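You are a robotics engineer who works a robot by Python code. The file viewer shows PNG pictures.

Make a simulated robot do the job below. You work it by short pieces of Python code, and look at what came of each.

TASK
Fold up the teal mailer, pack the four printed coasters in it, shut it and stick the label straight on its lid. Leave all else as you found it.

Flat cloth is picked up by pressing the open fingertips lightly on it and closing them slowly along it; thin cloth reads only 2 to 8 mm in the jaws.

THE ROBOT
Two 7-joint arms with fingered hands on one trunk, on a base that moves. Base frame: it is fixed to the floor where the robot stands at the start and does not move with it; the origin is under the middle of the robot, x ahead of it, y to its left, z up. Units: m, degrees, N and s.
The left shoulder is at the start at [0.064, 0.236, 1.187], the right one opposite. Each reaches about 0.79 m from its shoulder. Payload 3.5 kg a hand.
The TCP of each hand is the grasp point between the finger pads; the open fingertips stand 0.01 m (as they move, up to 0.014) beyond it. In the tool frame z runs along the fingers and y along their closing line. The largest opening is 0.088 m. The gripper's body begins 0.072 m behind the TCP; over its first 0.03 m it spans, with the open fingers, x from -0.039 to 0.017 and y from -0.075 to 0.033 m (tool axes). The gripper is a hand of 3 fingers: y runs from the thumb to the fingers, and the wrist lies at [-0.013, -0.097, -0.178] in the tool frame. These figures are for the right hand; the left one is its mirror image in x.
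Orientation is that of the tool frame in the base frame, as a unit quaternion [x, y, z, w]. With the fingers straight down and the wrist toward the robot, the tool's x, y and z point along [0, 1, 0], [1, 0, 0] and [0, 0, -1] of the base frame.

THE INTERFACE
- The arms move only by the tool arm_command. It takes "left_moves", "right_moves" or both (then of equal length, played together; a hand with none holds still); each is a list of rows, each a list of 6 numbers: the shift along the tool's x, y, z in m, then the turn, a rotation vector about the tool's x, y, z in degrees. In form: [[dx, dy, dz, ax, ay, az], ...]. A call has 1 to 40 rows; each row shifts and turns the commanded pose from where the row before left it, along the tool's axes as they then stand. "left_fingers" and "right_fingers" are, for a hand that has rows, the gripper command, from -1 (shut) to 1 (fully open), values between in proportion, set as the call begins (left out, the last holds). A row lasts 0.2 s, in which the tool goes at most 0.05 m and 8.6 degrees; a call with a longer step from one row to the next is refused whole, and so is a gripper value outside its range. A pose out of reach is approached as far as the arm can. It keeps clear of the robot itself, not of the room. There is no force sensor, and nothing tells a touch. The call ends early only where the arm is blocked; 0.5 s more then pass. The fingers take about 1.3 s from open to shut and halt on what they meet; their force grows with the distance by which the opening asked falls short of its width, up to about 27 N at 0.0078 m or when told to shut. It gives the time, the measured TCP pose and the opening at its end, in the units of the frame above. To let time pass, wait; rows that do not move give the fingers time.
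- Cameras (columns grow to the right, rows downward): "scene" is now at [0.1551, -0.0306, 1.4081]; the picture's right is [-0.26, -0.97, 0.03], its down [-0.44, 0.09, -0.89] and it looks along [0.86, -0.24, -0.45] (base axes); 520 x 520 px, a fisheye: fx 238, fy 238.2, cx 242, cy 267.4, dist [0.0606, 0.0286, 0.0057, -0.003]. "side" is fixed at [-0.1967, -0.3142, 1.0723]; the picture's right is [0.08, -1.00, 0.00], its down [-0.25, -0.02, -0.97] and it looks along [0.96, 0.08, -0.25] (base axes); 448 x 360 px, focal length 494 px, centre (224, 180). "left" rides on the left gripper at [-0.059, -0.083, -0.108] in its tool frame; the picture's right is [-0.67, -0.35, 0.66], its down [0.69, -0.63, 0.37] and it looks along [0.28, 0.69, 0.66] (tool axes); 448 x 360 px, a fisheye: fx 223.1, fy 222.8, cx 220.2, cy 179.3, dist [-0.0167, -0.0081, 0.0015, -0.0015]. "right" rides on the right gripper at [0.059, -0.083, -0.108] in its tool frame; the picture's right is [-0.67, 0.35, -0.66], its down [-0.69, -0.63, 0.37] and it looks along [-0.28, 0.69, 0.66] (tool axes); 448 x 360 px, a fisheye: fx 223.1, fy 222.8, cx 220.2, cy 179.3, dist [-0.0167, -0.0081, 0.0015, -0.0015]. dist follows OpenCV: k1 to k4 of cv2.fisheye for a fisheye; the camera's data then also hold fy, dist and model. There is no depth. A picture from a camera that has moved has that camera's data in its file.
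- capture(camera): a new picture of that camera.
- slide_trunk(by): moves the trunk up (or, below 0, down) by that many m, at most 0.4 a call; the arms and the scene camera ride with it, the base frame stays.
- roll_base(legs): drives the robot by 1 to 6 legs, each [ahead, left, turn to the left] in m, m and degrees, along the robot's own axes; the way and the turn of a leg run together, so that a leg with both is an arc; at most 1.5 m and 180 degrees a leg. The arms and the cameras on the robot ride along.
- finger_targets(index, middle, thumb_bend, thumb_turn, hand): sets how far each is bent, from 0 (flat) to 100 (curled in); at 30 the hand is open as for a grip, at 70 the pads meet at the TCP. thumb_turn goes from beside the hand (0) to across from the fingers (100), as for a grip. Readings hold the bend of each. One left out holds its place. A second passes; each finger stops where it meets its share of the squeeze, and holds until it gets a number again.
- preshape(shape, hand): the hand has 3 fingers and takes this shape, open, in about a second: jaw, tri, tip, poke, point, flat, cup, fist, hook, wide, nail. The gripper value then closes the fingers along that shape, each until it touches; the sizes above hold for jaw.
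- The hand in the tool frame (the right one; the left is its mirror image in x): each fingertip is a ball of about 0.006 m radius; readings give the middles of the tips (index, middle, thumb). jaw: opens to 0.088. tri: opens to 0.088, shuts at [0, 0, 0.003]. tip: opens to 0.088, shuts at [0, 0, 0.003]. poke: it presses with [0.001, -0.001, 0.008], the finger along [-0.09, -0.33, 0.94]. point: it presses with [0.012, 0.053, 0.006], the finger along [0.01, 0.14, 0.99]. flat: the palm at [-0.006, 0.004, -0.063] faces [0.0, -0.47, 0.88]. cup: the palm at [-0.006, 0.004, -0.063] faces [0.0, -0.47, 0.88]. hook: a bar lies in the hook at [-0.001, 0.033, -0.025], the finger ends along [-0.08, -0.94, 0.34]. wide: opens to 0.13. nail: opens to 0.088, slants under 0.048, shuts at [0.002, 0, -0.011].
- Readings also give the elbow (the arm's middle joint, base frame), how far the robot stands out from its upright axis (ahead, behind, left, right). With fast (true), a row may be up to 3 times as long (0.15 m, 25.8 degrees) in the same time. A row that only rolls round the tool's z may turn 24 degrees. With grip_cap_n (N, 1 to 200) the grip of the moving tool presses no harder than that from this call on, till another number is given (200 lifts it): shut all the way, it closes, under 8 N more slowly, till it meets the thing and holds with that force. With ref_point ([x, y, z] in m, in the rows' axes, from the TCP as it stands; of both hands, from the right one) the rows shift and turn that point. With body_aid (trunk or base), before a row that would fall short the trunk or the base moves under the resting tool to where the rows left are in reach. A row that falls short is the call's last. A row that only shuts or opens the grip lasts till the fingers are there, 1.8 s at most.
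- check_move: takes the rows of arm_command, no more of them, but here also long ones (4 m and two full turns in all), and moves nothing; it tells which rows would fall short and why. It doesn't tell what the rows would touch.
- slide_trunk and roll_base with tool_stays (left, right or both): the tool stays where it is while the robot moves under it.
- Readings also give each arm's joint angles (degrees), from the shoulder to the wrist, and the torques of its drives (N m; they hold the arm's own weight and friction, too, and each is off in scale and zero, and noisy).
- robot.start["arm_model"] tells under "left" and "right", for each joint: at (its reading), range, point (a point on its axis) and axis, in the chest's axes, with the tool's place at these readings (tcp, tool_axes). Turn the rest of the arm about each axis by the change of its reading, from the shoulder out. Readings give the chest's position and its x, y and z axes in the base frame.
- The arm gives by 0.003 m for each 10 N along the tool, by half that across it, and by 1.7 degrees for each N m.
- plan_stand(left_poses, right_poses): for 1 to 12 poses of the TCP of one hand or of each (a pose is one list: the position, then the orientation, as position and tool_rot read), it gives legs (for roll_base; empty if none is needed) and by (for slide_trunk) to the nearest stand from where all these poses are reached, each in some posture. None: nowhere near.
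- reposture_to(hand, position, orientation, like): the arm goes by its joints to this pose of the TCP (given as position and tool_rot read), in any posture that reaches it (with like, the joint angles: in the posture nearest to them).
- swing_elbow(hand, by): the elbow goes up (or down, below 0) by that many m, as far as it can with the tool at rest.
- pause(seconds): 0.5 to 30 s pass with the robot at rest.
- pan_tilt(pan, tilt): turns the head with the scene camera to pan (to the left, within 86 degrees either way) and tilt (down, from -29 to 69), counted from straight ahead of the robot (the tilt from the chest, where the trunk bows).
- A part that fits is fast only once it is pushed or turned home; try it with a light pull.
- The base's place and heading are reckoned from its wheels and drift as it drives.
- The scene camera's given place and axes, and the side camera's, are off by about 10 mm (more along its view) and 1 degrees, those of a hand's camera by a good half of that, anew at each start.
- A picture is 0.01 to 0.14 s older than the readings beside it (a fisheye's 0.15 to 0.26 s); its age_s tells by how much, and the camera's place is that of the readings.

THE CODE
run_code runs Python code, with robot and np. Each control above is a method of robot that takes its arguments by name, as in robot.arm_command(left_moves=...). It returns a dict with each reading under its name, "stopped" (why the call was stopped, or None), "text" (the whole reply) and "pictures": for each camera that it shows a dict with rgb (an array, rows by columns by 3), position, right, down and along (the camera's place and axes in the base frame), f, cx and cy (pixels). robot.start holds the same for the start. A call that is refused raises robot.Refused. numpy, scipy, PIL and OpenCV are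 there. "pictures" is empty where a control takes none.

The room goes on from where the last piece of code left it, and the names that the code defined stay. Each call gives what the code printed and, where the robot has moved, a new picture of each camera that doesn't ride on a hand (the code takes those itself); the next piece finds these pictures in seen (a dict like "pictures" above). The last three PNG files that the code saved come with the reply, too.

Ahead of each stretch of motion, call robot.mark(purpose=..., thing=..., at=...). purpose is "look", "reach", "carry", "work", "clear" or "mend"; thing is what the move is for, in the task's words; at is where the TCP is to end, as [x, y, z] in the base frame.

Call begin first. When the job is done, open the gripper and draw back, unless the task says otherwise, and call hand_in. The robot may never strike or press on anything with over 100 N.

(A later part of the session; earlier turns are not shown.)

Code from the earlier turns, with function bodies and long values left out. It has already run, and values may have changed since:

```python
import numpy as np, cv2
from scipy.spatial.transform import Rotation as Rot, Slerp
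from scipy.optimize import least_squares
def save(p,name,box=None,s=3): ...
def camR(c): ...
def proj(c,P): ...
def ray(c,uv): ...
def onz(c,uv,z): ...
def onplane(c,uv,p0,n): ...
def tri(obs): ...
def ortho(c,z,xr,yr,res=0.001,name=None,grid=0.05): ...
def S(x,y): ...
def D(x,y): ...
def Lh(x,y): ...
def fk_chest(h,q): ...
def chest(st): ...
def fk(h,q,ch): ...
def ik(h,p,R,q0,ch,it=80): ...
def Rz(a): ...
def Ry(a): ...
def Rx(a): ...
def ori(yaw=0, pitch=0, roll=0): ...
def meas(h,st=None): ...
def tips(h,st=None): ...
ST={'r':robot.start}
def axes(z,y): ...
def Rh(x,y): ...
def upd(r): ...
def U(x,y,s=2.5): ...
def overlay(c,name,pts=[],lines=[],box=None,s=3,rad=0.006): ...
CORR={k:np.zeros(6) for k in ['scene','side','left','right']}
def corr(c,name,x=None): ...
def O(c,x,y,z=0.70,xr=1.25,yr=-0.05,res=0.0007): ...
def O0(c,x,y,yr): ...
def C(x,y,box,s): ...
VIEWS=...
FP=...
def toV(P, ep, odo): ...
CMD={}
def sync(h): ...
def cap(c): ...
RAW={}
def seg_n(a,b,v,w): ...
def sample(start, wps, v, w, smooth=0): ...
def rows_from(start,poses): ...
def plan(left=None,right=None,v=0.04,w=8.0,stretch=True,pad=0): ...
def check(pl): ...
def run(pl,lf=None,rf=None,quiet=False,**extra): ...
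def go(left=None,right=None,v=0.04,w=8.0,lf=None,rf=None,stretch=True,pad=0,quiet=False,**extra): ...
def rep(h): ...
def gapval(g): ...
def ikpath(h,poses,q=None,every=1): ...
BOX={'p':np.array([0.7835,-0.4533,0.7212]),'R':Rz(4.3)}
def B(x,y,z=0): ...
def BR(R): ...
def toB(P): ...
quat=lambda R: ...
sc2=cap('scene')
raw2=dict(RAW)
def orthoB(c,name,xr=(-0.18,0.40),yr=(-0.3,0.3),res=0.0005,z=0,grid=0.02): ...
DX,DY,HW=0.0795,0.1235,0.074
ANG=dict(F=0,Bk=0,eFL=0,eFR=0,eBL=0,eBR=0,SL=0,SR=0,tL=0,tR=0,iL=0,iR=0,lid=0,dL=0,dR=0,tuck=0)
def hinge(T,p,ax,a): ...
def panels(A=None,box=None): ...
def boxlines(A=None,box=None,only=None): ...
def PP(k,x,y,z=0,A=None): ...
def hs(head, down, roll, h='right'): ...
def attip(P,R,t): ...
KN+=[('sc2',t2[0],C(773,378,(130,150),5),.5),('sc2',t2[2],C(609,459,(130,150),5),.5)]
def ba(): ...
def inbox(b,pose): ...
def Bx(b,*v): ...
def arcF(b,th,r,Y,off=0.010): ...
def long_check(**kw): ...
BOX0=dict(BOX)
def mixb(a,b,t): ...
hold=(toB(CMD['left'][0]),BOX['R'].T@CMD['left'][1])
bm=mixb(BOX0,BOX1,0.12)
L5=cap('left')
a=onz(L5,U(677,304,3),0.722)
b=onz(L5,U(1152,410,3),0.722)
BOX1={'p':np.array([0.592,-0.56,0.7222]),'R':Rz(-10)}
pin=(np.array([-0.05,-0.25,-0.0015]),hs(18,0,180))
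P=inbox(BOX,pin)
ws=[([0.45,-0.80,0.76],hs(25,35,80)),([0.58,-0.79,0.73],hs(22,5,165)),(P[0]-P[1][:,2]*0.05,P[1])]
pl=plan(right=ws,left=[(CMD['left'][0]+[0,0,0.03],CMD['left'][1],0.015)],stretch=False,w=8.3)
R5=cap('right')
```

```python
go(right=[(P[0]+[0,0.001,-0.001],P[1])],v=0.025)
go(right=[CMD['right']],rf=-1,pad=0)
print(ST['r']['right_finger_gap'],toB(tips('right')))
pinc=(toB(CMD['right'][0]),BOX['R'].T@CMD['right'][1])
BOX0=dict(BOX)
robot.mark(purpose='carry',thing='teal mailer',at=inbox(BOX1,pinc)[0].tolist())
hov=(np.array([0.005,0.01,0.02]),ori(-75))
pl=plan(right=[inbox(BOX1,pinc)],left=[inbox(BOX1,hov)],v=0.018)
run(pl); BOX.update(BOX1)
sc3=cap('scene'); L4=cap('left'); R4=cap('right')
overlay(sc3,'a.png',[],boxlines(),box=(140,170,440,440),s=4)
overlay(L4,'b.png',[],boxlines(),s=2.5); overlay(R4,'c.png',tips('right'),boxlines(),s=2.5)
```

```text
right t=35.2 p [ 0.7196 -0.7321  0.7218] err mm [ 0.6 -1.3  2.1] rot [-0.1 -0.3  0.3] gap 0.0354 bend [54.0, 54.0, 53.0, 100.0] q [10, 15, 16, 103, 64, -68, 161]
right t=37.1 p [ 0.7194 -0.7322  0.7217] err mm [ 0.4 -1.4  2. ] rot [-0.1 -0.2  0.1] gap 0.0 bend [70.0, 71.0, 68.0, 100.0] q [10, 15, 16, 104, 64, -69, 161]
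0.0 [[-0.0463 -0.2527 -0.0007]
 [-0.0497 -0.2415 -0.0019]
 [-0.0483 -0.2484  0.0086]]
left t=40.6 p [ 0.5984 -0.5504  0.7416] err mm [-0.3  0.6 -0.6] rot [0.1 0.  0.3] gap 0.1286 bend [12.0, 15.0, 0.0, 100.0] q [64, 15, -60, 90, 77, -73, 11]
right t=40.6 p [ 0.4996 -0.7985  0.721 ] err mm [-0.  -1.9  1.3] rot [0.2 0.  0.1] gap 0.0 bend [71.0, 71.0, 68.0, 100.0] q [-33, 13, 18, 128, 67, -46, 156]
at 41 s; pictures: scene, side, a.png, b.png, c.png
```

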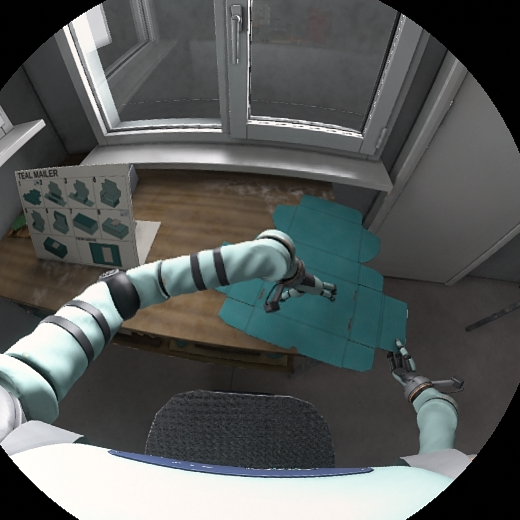

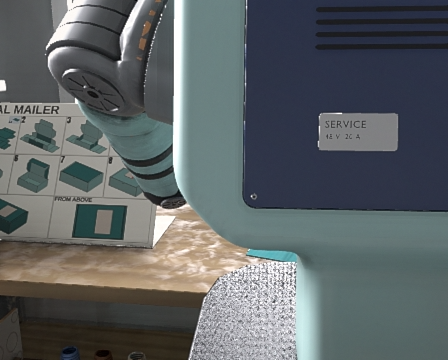

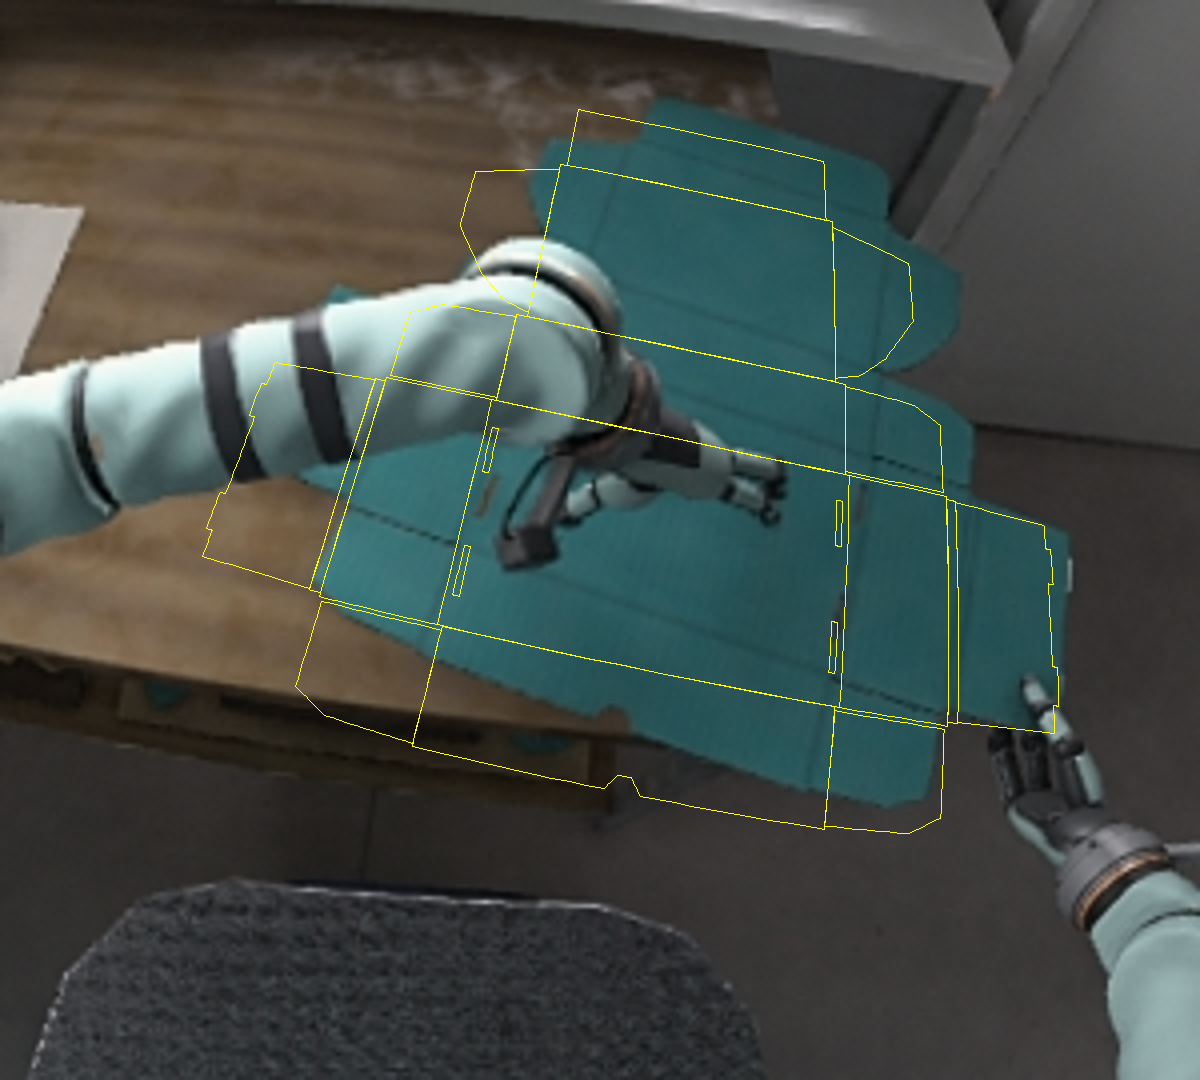

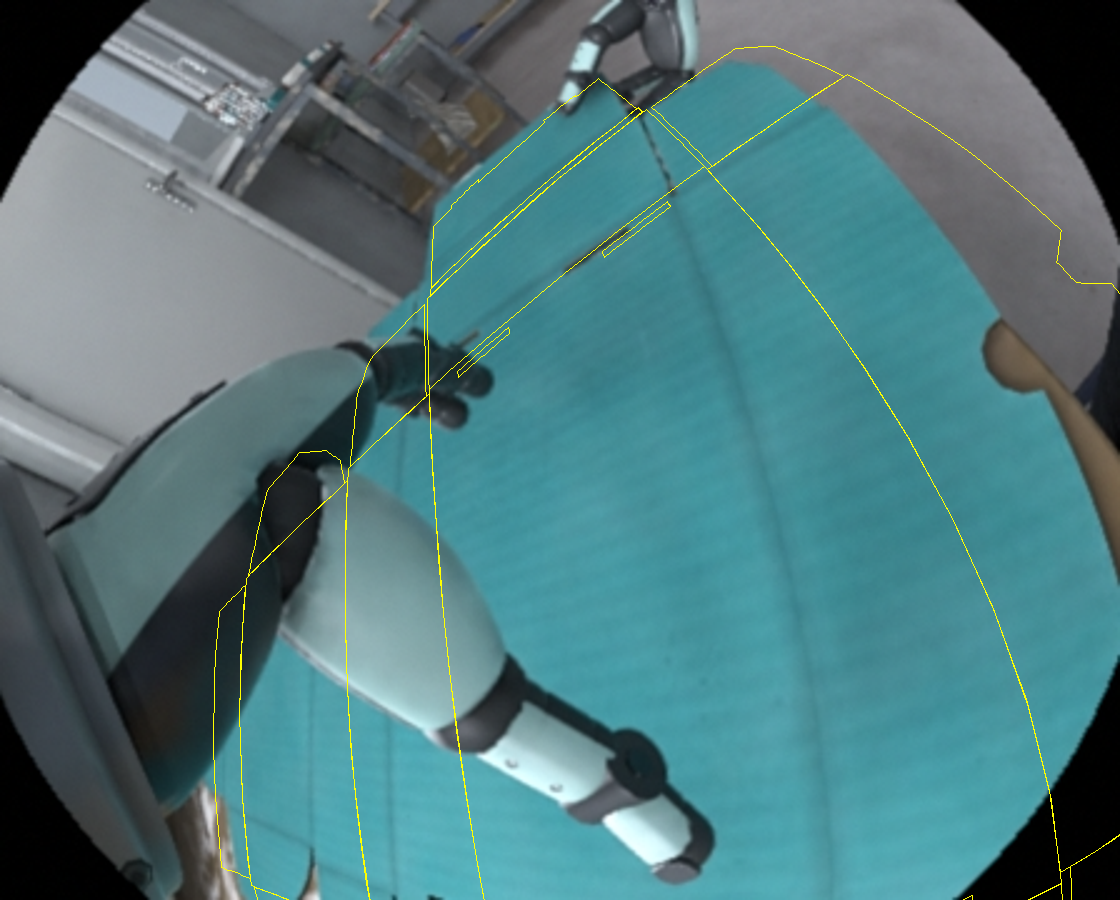

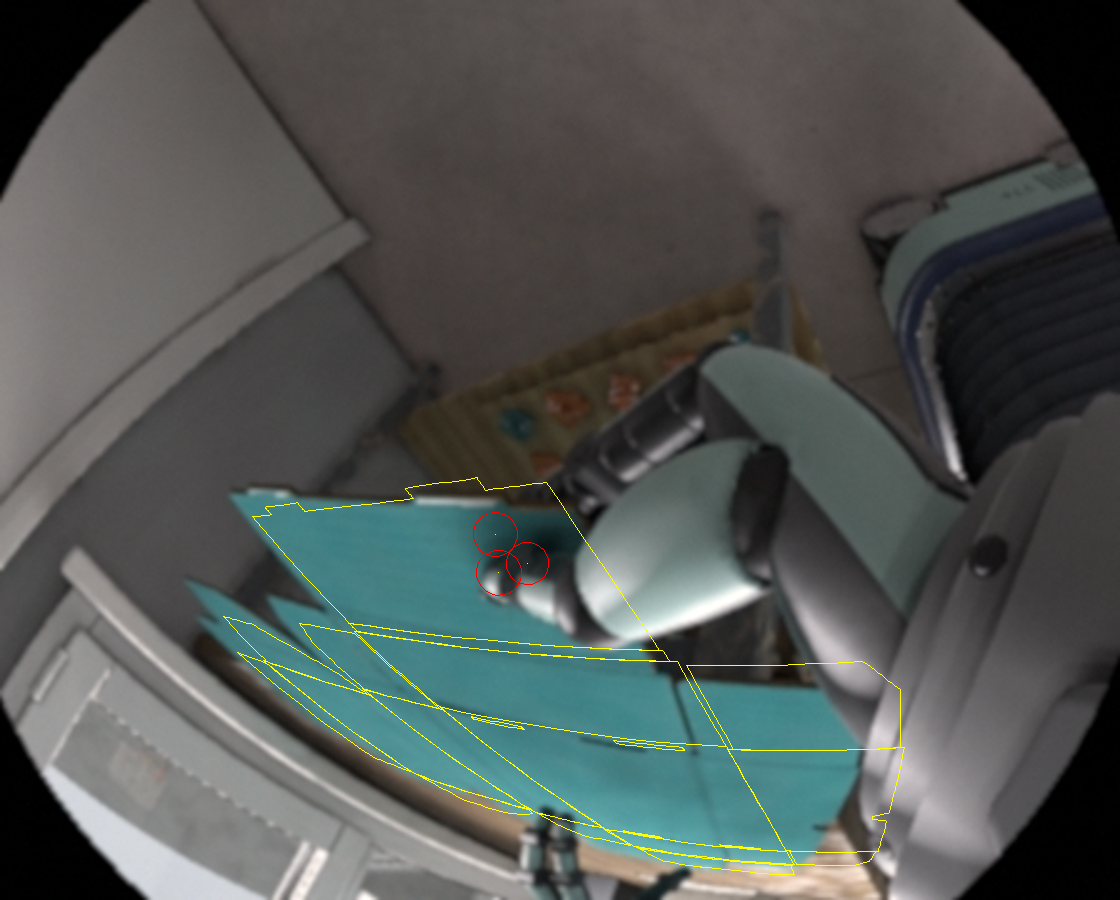

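```python
FE={'sRn':('base',-.0425,-.117),'sRf':('base',.0425,-.117),'sLn':('base',-.0425,.117),'sLf':('base',.0425,.117),'bRn':('base',-.081,-.121),'bRf':('base',.081,-.121),'bLn':('base',-.081,.121),'bLf':('base',.081,.121),
'notch':('F',-.1425,0),'FR':('F',-.1528,-.1205),'FL':('F',-.1528,.1205),'eLn':('eFL',-.135,.1937),'eRn':('eFR',-.135,-.1937),'eLf':('eBL',.135,.1937),'eRf':('eBR',.135,-.1937),
'iRn':('iR',-.073,-.273),'iRf':('iR',.073,-.273),'iLn':('iL',-.073,.273),'iLf':('iL',.073,.273),'tuL':('tuck',.378,.107),'tuR':('tuck',.378,-.107),'liL':('lid',.309,.11),'liR':('lid',.309,-.11),'hL':('Bk',.1528,.1205),'hR':('Bk',.1528,-.1205)}
def boxyaw(b=None): b=b or BOX; return np.degrees(np.arctan2(b['R'][1,0],b['R'][0,0]))
def fitbox(obs,angs=(),pose=True,apply=True,tilt=False):
    def unpack(x):
        b={'p':np.r_[x[0],x[1],BOX['p'][2]],'R':Rz(x[2])} if pose else BOX
        return b,{k:x[3+i] for i,k in enumerate(angs)}
    def res(x):
        b,A=unpack(x); T=panels(A,b)[1]; r=[]
        for c,f,uv in obs:
            k,px,py=FE[f] if isinstance(f,str) else f
            r+=list(proj(c,T[k][0]@np.array([px,py,0])+T[k][1])-uv)
        return np.r_[r,1e-4*(x-x0)]
    x0=np.r_[BOX['p'][:2],boxyaw(),[ANG[k] for k in angs]]
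    s=least_squares(res,x0,loss='soft_l1',x_scale=np.r_[.001,.001,1,[1]*len(angs)]); b,A=unpack(s.x)
    print('pose',s.x[:3],{k:round(v,1) for k,v in A.items()},'res',np.round(s.fun[:-len(x0)],1))
    if apply: BOX.update(b); ANG.update(A)
o=[(sc3,n,C(*uv,(140,170),4)) for n,uv in dict(sLn=(487,496),sRn=(838,608),sRf=(858,497),eLn=(318,587),iRf=(1070,533),notch=(613,706),eRn=(925,795)).items()]
o+=[(L4,n,U(*uv)) for n,uv in dict(bRn=(673,194),sRn=(597,248),notch=(983,350),FR=(822,105)).items()]
fitbox(o)
for uv in [(657,99),(887,180),(628,143),(886,221)]: print(toB(onz(sc3,C(*uv,(140,170),4),0.7222)))
TAB=[onz(sc2,C(*uv,(130,150),5),0.7192) for uv in [(1102,1033),(0,893),(1013,162)]]; print(TAB)
def tablines(): 
    a,b,c=TAB; return [(a,b,(255,0,255)),(a,c,(255,0,255))]
overlay(sc3,'a.png',[],boxlines()+tablines(),box=(140,170,440,440),s=4)
overlay(L4,'b.png',[],boxlines()+tablines(),s=2.5); overlay(R4,'c.png',tips('right'),boxlines()+tablines(),s=2.5)
print([toB(t) for t in TAB])
```

```text
pose [  0.6235  -0.5784 -17.448 ] {} res [ 1.2  1.2  1.6  2.9  1.4  1.5  0.5  0.4 -0.5 -0.1  3.1  1.7  1.7  0.7 -1.2  0.  -1.2  1.1  0.9  4.1  0.4  0. ]
[0.3678 0.1032 0.    ]
[ 0.3566 -0.1062  0.    ]
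[0.3024 0.1144 0.    ]
[ 0.3068 -0.1083  0.    ]
[array([ 0.4699, -0.6674,  0.7192]), array([ 0.4999, -0.1282,  0.7192]), array([ 1.0998, -0.7087,  0.7192])]
[array([-0.1199, -0.131 , -0.003 ]), array([-0.2529,  0.3925, -0.003 ]), array([ 0.4934,  0.0186, -0.003 ])]
at 41 s; pictures: a.png, b.png, c.png
```

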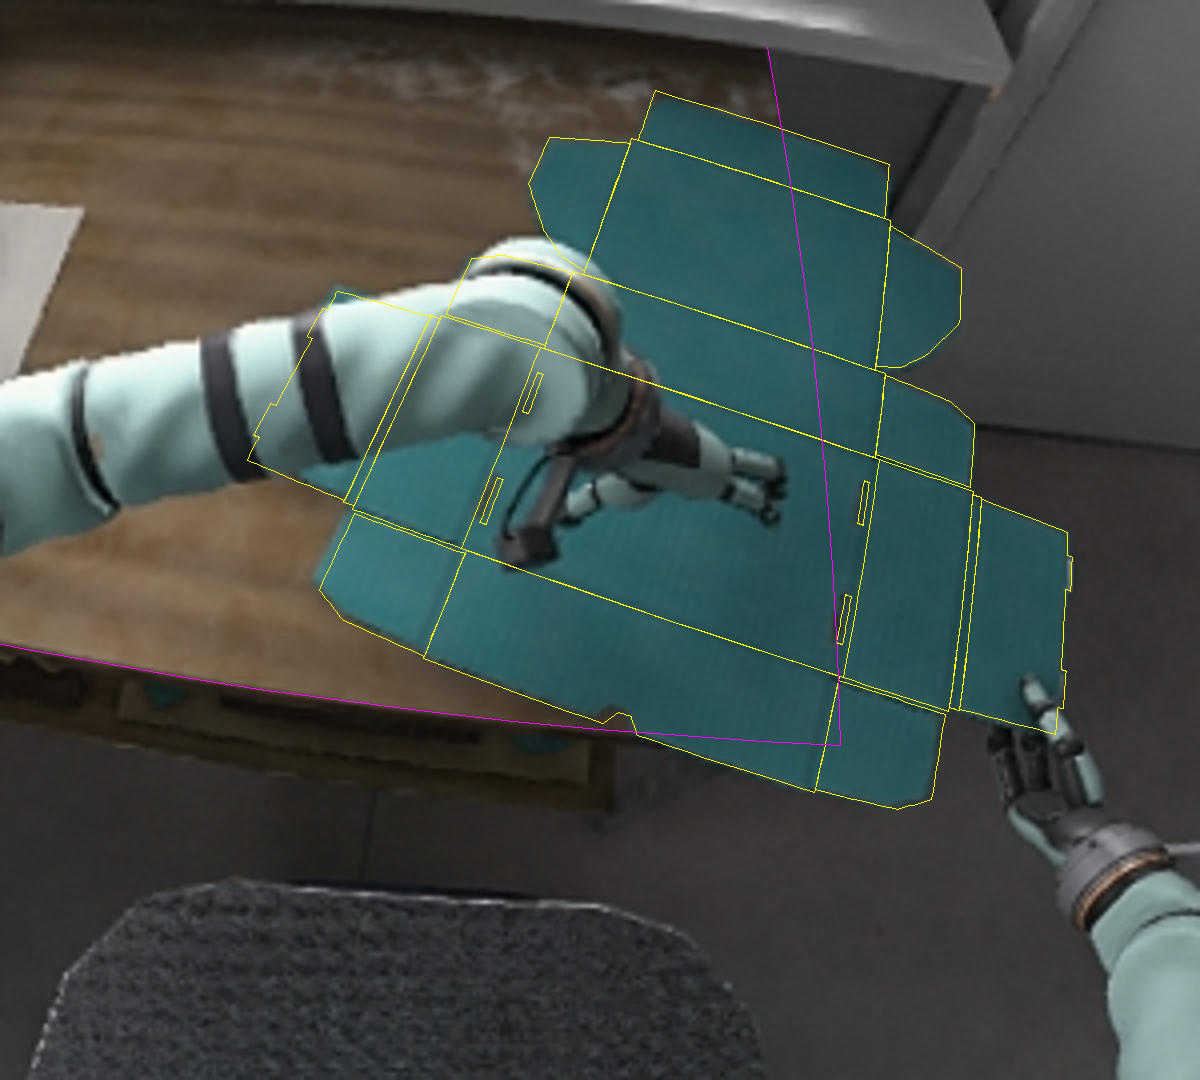

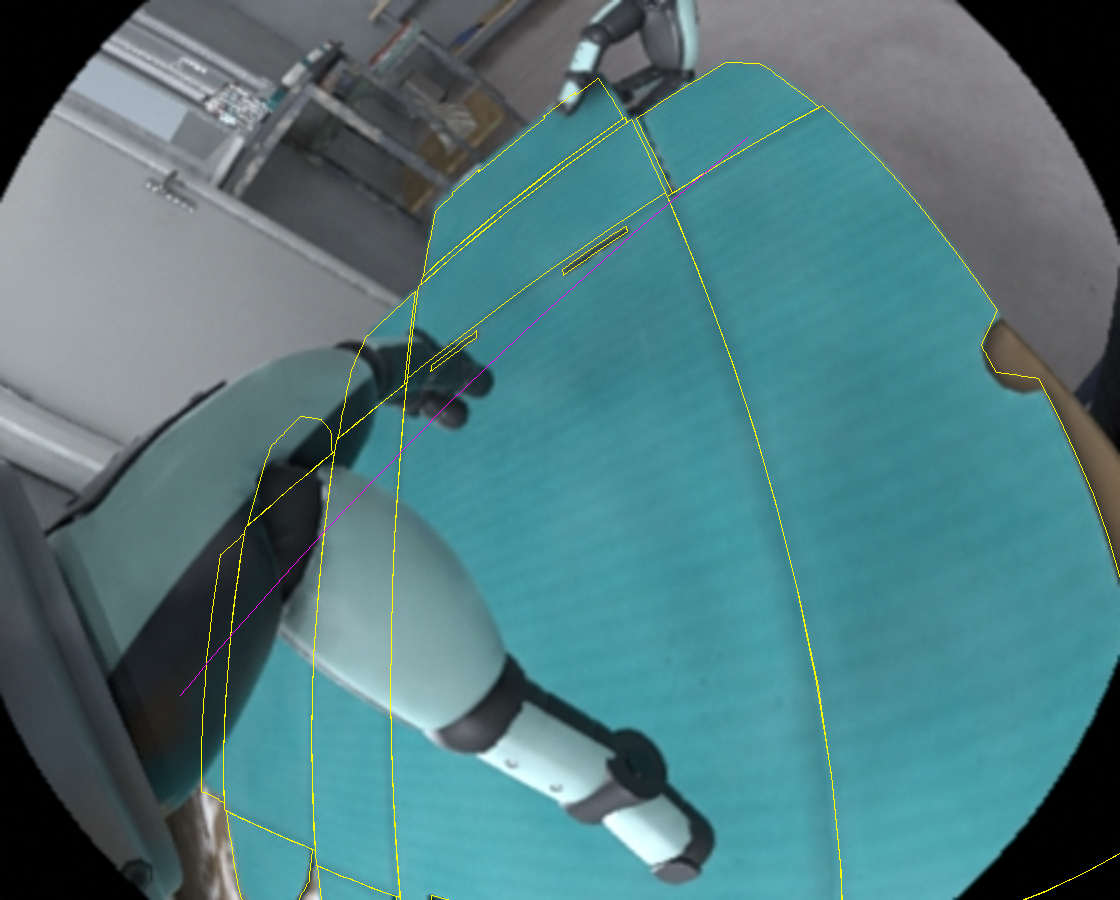

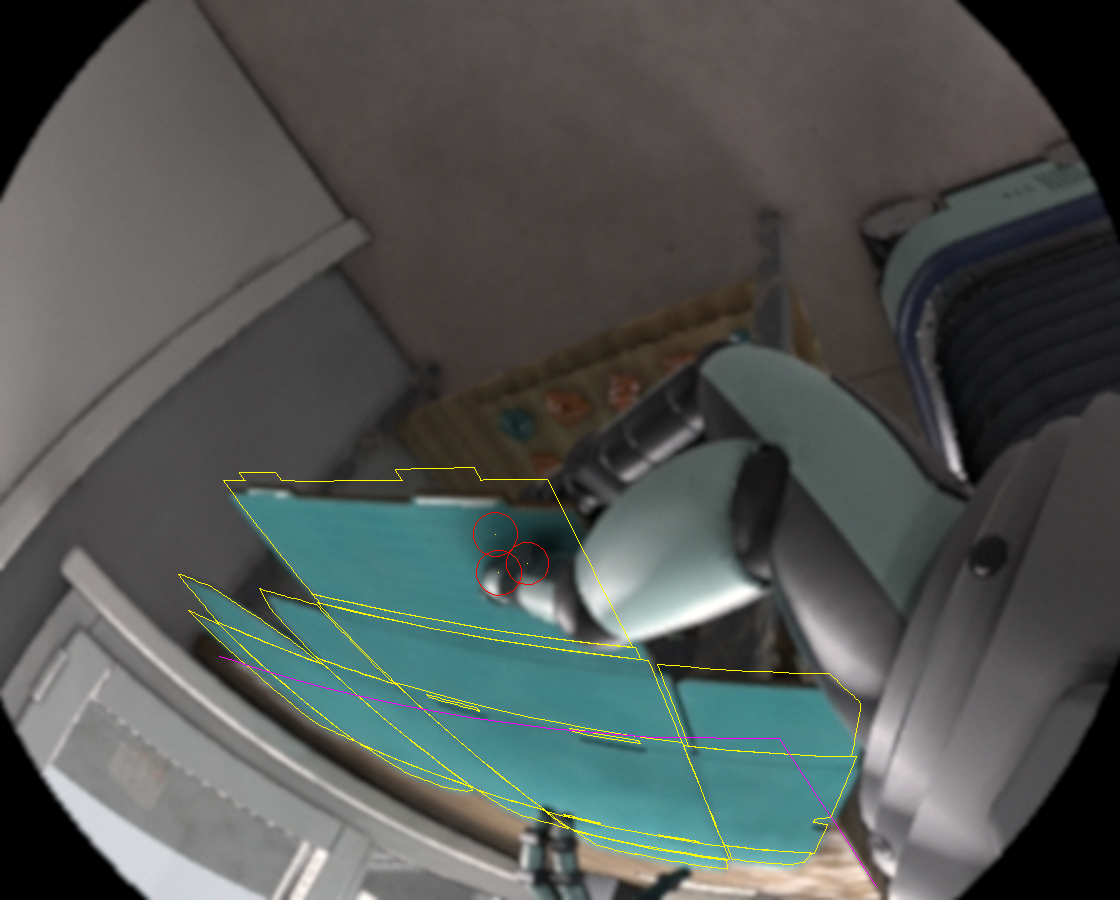

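```python
OBS=[]  # (rawcam, name, epoch(odo), boxidx, feature, uv)
for n in FP:
    for v,uv in FP[n].items(): OBS.append((VIEWS[v][0],VIEWS[v][1],VIEWS[v][2],0,n,uv))
rs,rl,rr=RAW['scene'],RAW['left'],RAW['right']
for n,uv in dict(sLn=(487,496),sRn=(838,608),sRf=(858,497),eLn=(316,583),iRf=(1068,533),notch=(613,706),bRn=(836,679)).items(): OBS.append((rs,'scene',1,1,n,C(*uv,(140,170),4)))
for n,uv in dict(bRn=(673,194),sRn=(597,248),notch=(983,350),eRn=(727,59)).items(): OBS.append((rl,'left',1,1,n,U(*uv)))
for n,uv in dict(bRn=(694,754),sRn=(613,745),sRf=(462,711),notch=(812,828)).items(): OBS.append((rr,'right',1,1,n,U(*uv)))
KN2=[(VIEWS[v][0],VIEWS[v][1],P,uv,sg) for v,P,uv,sg in KN]
tl=tips('left'); KN2+=[(rl,'left',tl[0],U(477,381),1),(rl,'left',tl[1],U(451,412),1),(rs,'scene',tips('right')[2],C(1031,686,(140,170),4),.7)]
feat=sorted(set(o[4] for o in OBS))
def ba2():
    x0=np.r_[np.concatenate([CORR[k] for k in CORR]),0,0,0,0.7222,0.7824,-0.4555,4.0,0.6235,-0.578,-17.4,np.concatenate([FE[n][1:] for n in feat])]
    def res(x):
        cs={k:x[6*i:6*i+6] for i,k in enumerate(CORR)}; odo=x[24:27]; z=x[27]; bp=x[28:34].reshape(-1,3); F=dict(zip(feat,x[34:].reshape(-1,2)))
        r=[]
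        for k,c in cs.items():
            s=1 if k in('scene','side') else 0.6
            r+=list(c[:3]/(np.array([.008,.008,.014])*s))+list(c[3:]/np.radians(0.9*s))
        r+=[odo[0]/.01,odo[1]/.01,odo[2]/.7,(z-0.7222)/0.0003]
        r+=list((x[34:]-x0[34:])/0.003)
        for c,nm,Pk,uv,sg in KN2: r+=list((proj(corr(c,nm,cs[nm]),Pk)-uv)/sg)
        for c,nm,ep,bi,n,uv in OBS:
            P=np.r_[bp[bi][:2],z-(0.001 if n[0]=='s' else 0)]+Rz(bp[bi][2])@np.r_[F[n],0]
            r+=list((proj(corr(c,nm,cs[nm]),toV(P,ep,odo))-uv)/0.6)
        return np.array(r)
    return least_squares(res,x0,loss='soft_l1',x_scale='jac')
s=ba2(); x=s.x; print(s.cost,np.abs(s.fun).max(),np.sqrt((s.fun**2).mean())); print(np.round(s.fun[-30:],1))
for i,k in enumerate(CORR): CORR[k]=x[6*i:6*i+6]; print(k,CORR[k][:3],np.degrees(CORR[k][3:]))
print(x[24:34],dict(zip(feat,x[34:].reshape(-1,2))))
BOX['p']=np.r_[x[31:33],0.7222]; BOX['R']=Rz(x[33])
TAB=[onz(corr(raw2['scene'],'scene'),C(*uv,(130,150),5),0.7192) for uv in [(1102,1033),(0,893),(1013,162)]]; print(TAB)
overlay(corr(rs,'scene'),'a.png',[],boxlines()+tablines(),box=(140,170,440,440),s=4)
overlay(corr(rl,'left'),'b.png',tips('left'),boxlines()+tablines(),s=2.5); overlay(corr(rr,'right'),'c.png',tips('right'),boxlines()+tablines(),s=2.5)
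```

```text
74.8090606645921 6.257761453891154 0.9675011266774426
[ 0.3  0.4  0.8  4.4  0.8  2.8 -0.4  0.5 -0.3  0.8  3.4  1.2 -0.5 -0.3 -0.1 -1.8 -0.2  1.7  1.3  6.3 -0.   0.9 -0.1  0.3 -1.8 -1.3 -2.4 -1.1  2.2
 -0.3]
scene [ 0.0121  0.0034 -0.0138] [-0.4193  0.9664  0.2985]
side [ 0.0089 -0.0021  0.0016] [ 0.2459 -0.2745  0.2609]
left [-0.0024 -0.002   0.0104] [ 0.1455 -0.2096  0.3927]
right [0.0065 0.001  0.0005] [ 0.0479 -0.1227  0.3295]
[ -0.0001   0.0033  -0.0298   0.7229   0.7811  -0.4539   4.3984   0.6227  -0.5755 -17.5188] {'bRn': array([-0.0811, -0.1211]), 'eLn': array([-0.1349,  0.194 ]), 'eRn': array([-0.135 , -0.1939]), 'iLf': array([0.0705, 0.2743]), 'iLn': array([-0.0727,  0.2729]), 'iRf': array([ 0.0717, -0.2733]), 'iRn': array([-0.073 , -0.2732]), 'notch': array([-0.1412, -0.0008]), 'sLf': array([0.0431, 0.1169]), 'sLn': array([-0.0411,  0.1173]), 'sRf': array([ 0.0418, -0.117 ]), 'sRn': array([-0.042, -0.117])}
[array([ 0.4687, -0.6686,  0.7192]), array([ 0.4974, -0.1295,  0.7192]), array([ 1.097 , -0.7077,  0.7192])]
at 41 s; pictures: a.png, b.png, c.png
```

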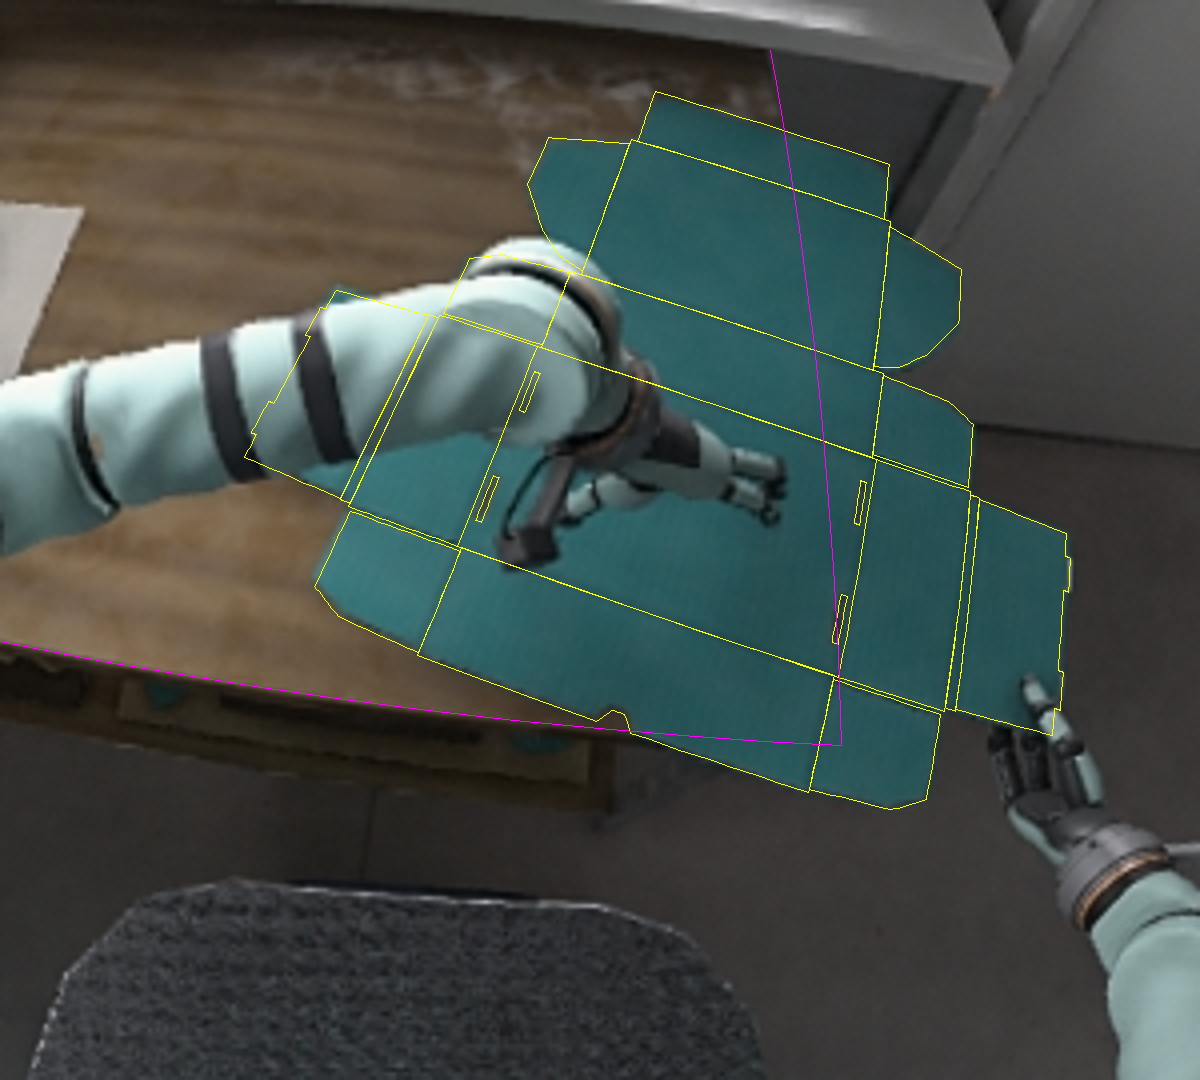

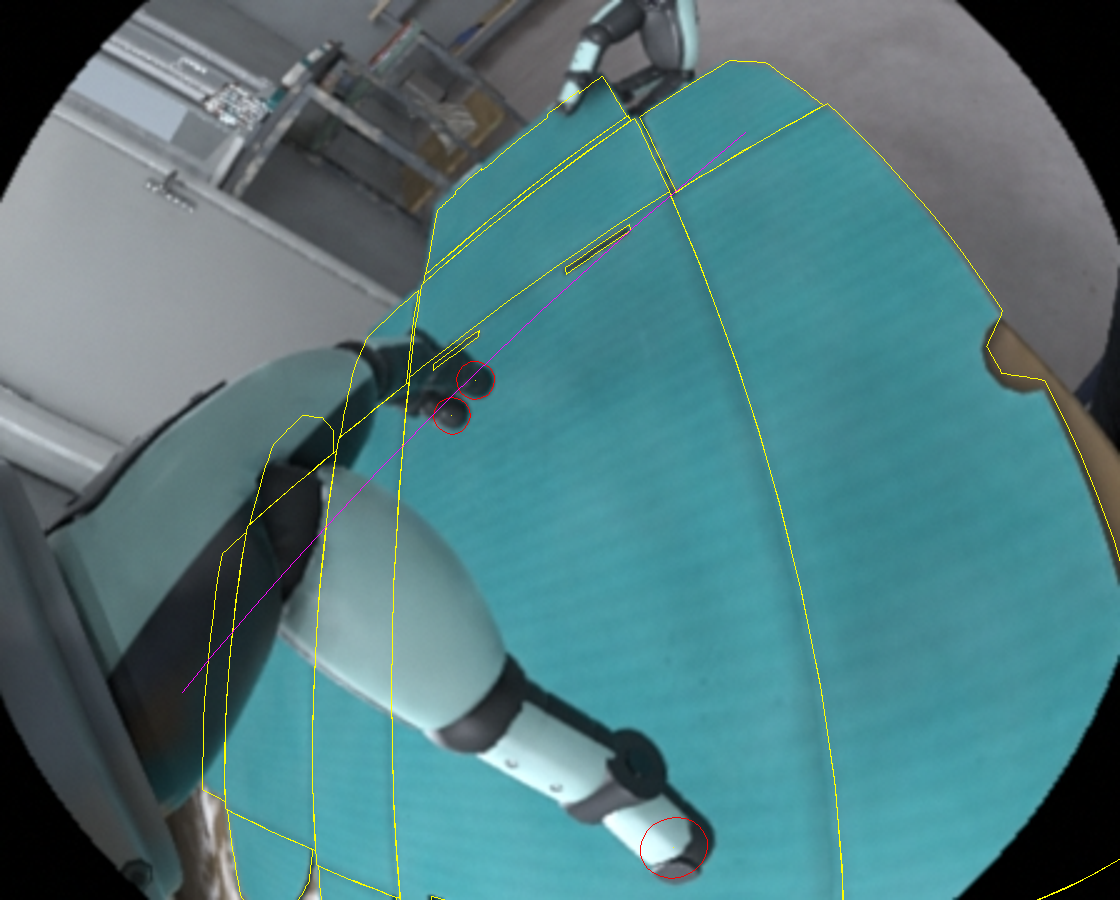

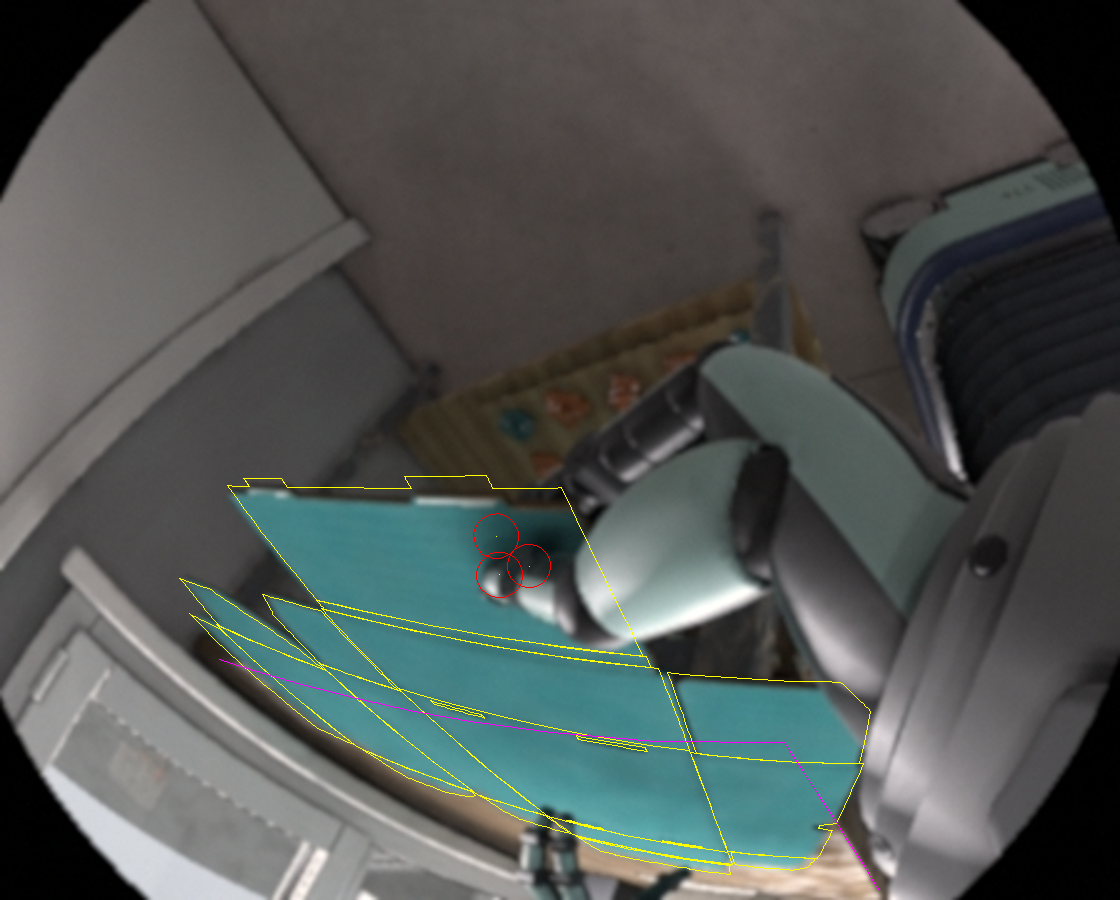

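```python
for k,v in dict(scene=[0.0095,0.0012,-0.0125,-0.52,1.24,0.37],left=[-0.003,-0.0029,0.011,0.15,-0.07,0.44],right=[0.0065,0.0006,-0.0006,-0.15,-0.03,0.37]).items(): CORR[k]=np.r_[v[:3],np.radians(v[3:])]
pinl=toB(CMD['right'][0])
Pn=CMD['right'][0]+[-0.042,0.014,-0.002]
b2={'R':Rz(-19.5)}; b2['p']=np.r_[(Pn-b2['R']@pinl)[:2],0.7222]; print(b2['p'])
HB=ori(-55)
robot.mark(purpose='carry',thing='teal mailer',at=Pn.tolist())
go(right=[(Pn,Rz(3)@CMD['right'][1])],left=[inbox(b2,(np.array([-0.03,0.01,0.006]),HB))],v=0.012)
BOX.update(b2)
robot.mark(purpose='work',thing='teal mailer',at=B(-0.03,0.01,-0.007).tolist())
go(left=[(B(-0.03,0.01,-0.0095),BR(HB))],v=0.006); print(toB(tips('left')))
sc3=cap('scene'); L4=cap('left'); R4=cap('right')
overlay(sc3,'a.png',[],boxlines()+tablines(),box=(140,170,440,440),s=4)
overlay(L4,'b.png',[],boxlines()+tablines(),s=2.5)
```

```text
[ 0.5883 -0.5659  0.7222]
left t=41.9 p [ 0.5639 -0.5475  0.7266] err mm [ 0.6 -1.  -1.6] rot [-0.   0.1  0. ] gap 0.1286 bend [12.0, 15.0, 0.0, 100.0] q [58, 16, -62, 100, 63, -75, 30]
right t=41.9 p [ 0.4566 -0.7816  0.7196] err mm [-1.   1.   1.9] rot [-0.   0.  -0.1] gap 0.0 bend [71.0, 71.0, 68.0, 100.0] q [-42, 14, 15, 129, 74, -40, 145]
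left t=43.0 p [ 0.5625 -0.5468  0.7156] err mm [-0.8 -0.3  2.9] rot [-0.6 -0.1  0. ] gap 0.1287 bend [12.0, 15.0, 0.0, 100.0] q [57, 16, -63, 98, 61, -73, 28]
[[ 0.0058 -0.0517  0.0067]
 [ 0.0178 -0.0438  0.0058]
 [-0.0718  0.068   0.0056]]
at 43 s; pictures: scene, side, a.png, b.png
```

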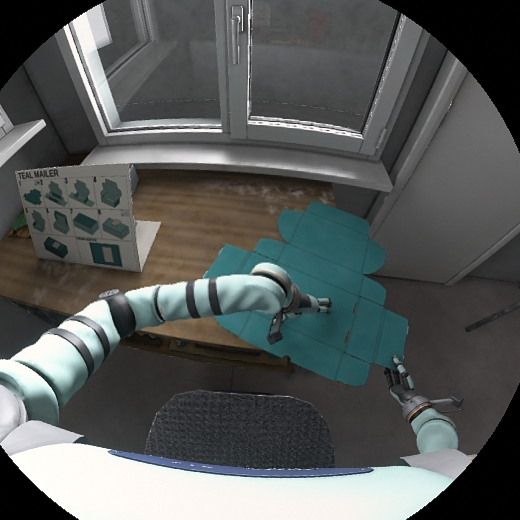

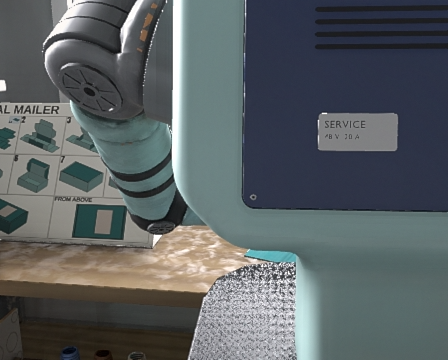

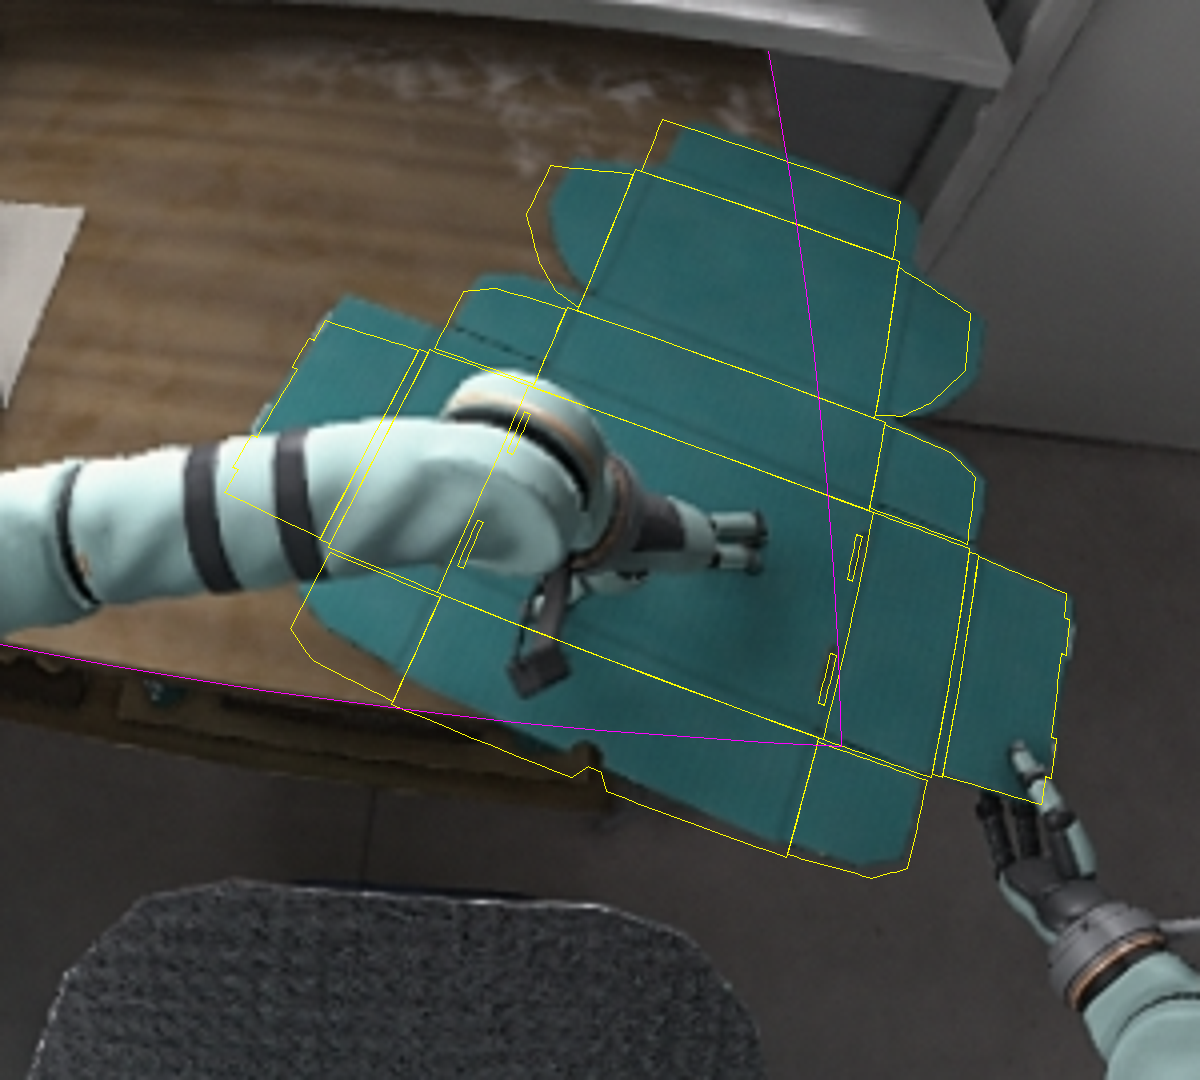

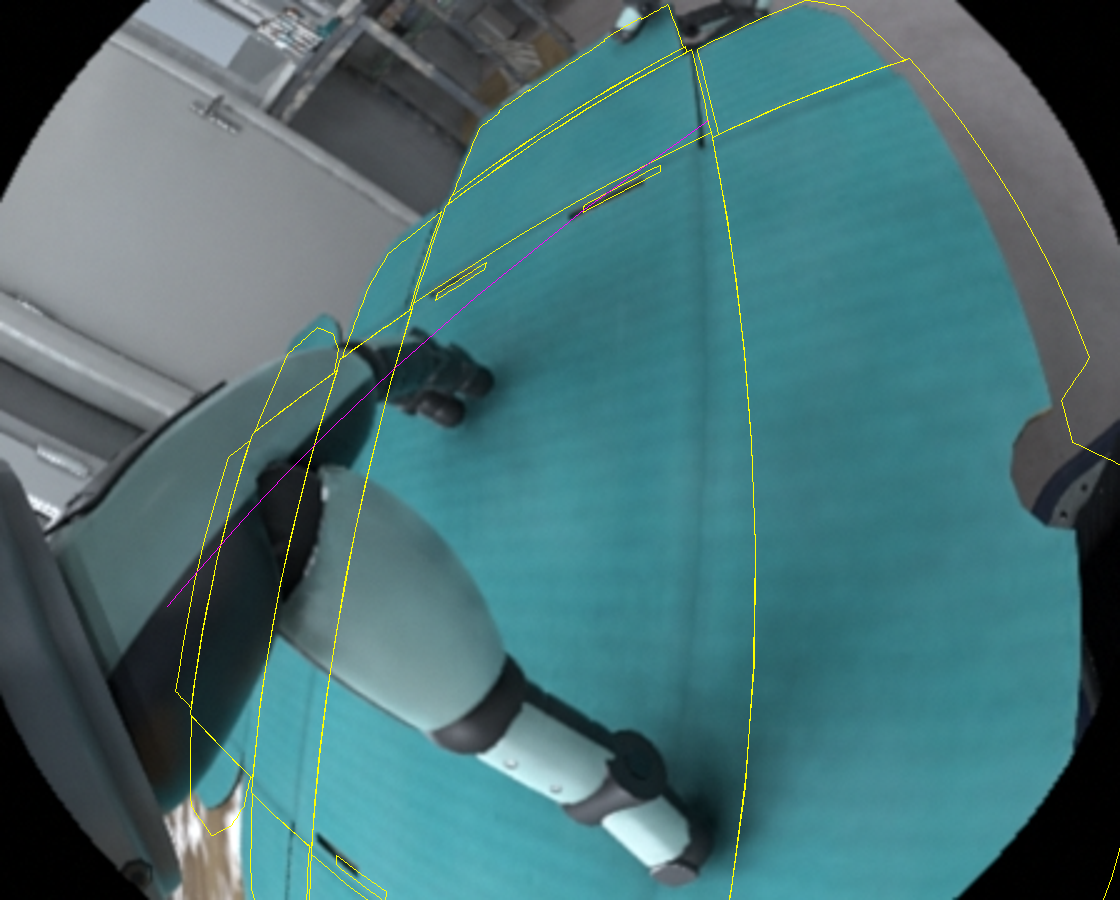

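```python
o=[(sc3,n,C(*uv,(140,170),4)) for n,uv in dict(sRn=(825,669),sRf=(857,553),iLf=(346,295),iRf=(1070,594),notch=(586,743),bRn=(820,727),eRn=(899,857),eRf=(984,484)).items()]
o+=[(L4,n,U(*uv)) for n,uv in dict(bRn=(702,147),sRn=(607,200),notch=(1011,471),FR=(905,73),sLf=(337,856),sRf=(455,283)).items()]
fitbox(o); print([toB(t) for t in TAB]); print(toB(tips('left')))
tR=np.array([-0.002,0.0235,0.005])
def backpose(th,d=0.10,Y=-0.113,off=0.009,head=88):
    t=np.radians(th); ro=np.interp(th,[0,45,90,120],[175,140,112,100])
    R=hs(head,0,ro)@Rot.from_euler('x',10,degrees=True).as_matrix()
    return attip(B(DX+d*np.cos(t)+off*np.sin(t),Y,d*np.sin(t)-off*np.cos(t)),BR(R),tR)
print(BOX['R'].T@backpose(0)[1])
p0,R0_=CMD['right']
a0=backpose(0,Y=-0.172,off=0.02)
ws=[(p0-R0_[:,2]*0.035+BOX['R']@[0,-0.01,0],R0_),(B(-0.09,-0.28,0.06),BR(hs(30,0,175))),(a0[0]+[0,0,0.075],a0[1]),a0,backpose(0,off=0.016)]+[backpose(t) for t in range(0,116,15)]+[backpose(112)]
pl=plan(right=ws); ikpath('right',pl['right'],every=3); long_check(right=ws)
```

```text
pose [  0.599   -0.5701 -22.2598] {} res [ 0.5  0.   0.7 -0.5  0.1  0.6  0.2  1.   1.4  0.5 -1.1  0.6  0.2  0.7 -0.  -1.2 -0.1  0.3 -0.  -0.3  1.8  0.3 -0.9  0.5 -0.4 -0.9 -1.1  0.3]
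[array([-0.0833, -0.1405, -0.003 ]), array([-0.2609,  0.3693, -0.003 ]), array([ 0.5131,  0.0613, -0.003 ])]
[[-0.0032 -0.0515  0.0067]
 [ 0.0084 -0.043   0.0058]
 [-0.0866  0.0643  0.0056]]
[[ 0.9956  0.0918  0.0192]
 [-0.0348  0.1705  0.9847]
 [ 0.0872 -0.9811  0.173 ]]
[ 0.421 -0.798  0.718] [-48  18  16 127  86 -35 132] 0.0 0.0 elbow [-0.01 -0.74  0.93]
[ 0.458 -0.797  0.785] [-46  23  23 136  84 -43 144] 0.0 0.0 elbow [ 0.   -0.77  0.93]
[ 0.572 -0.801  0.792] [-21  46  20 114 114 -55 129] 0.0 0.0 elbow [ 0.13 -0.88  0.9 ]
[ 0.685 -0.805  0.799] [ 14  53   6  76 139 -85 116] 0.0 0.0 elbow [ 0.31 -0.9   0.89]
[ 0.708 -0.776  0.727] [ 23  43   3  61 133 -89 107] 0.0 0.0 elbow [ 0.35 -0.85  0.86]
[ 0.709 -0.747  0.772] [ 17  39   9  80 122 -79 101] 0.0 0.0 elbow [ 0.32 -0.85  0.84]
[ 0.674 -0.732  0.814] [  8  32  18  97 114 -72  85] 0.0 0.0 elbow [ 0.27 -0.83  0.82]
[ 0.612 -0.707  0.832] [ -2  19  25 112 113 -70  61] 0.0 0.0 elbow [ 0.2  -0.77  0.8 ]
[ 0.58  -0.693  0.825] [ -7  13  26 116 116 -71  49] 0.0 0.0 elbow [ 0.17 -0.74  0.79]
every row is in reach
right fingertips at the last pose, as now bent (base frame): [[0.582, -0.691, 0.832], [0.58, -0.69, 0.819], [0.572, -0.69, 0.83]]
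at 43 s; pictures: scene, side
```

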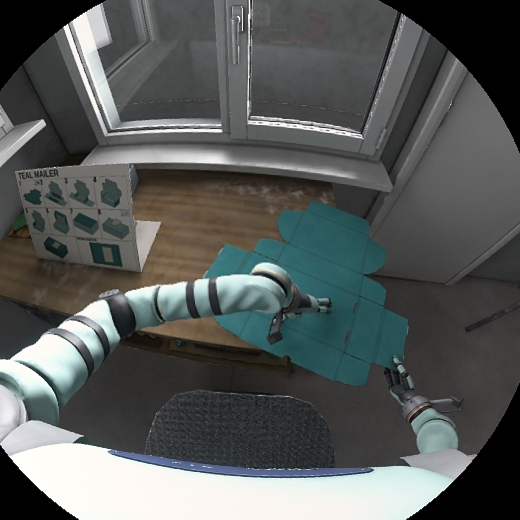

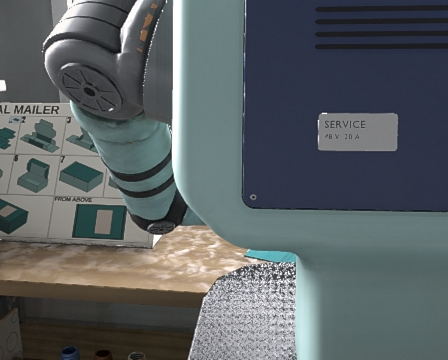

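```python
robot.mark(purpose='reach',thing='teal mailer back wall',at=backpose(0,off=0.016)[0].tolist())
ws=[(p0-R0_[:,2]*0.002,R0_,0.002),(p0-R0_[:,2]*0.04+BOX['R']@[0,-0.01,0],R0_,0.025),(B(-0.09,-0.28,0.06),BR(hs(30,0,175))),(a0[0]+[0,0,0.075],a0[1]),a0+(0.03,),backpose(0,off=0.016)+(0.02,)]
go(right=ws,rf=gapval(0.035)); print(toB(tips('right')))
def look(A=None,sbox=(140,150,440,440),l=True,r=True,lines=True):
    global scN,LN,RN
    ls=(boxlines(A) if lines else [])
    scN=cap('scene'); overlay(scN,'a.png',[],ls,box=sbox,s=4)
    if l: LN=cap('left'); overlay(LN,'b.png',tips('left'),ls,s=2.5)
    if r: RN=cap('right'); overlay(RN,'c.png',tips('right'),ls,s=2.5)
look()
```

```text
right t=47.1 p [ 0.7198 -0.7514  0.7309] err mm [ 1.1 -0.5  2.3] rot [-0.1 -0.1 -0.1] gap 0.0351 bend [54.0, 54.0, 55.0, 100.0] q [23, 44, -3, 66, 133, -81, 107]
[[ 0.1878 -0.1145 -0.0141]
 [ 0.1738 -0.1145 -0.0152]
 [ 0.1785 -0.1245  0.032 ]]
at 47 s; pictures: scene, side, a.png, b.png, c.png
```

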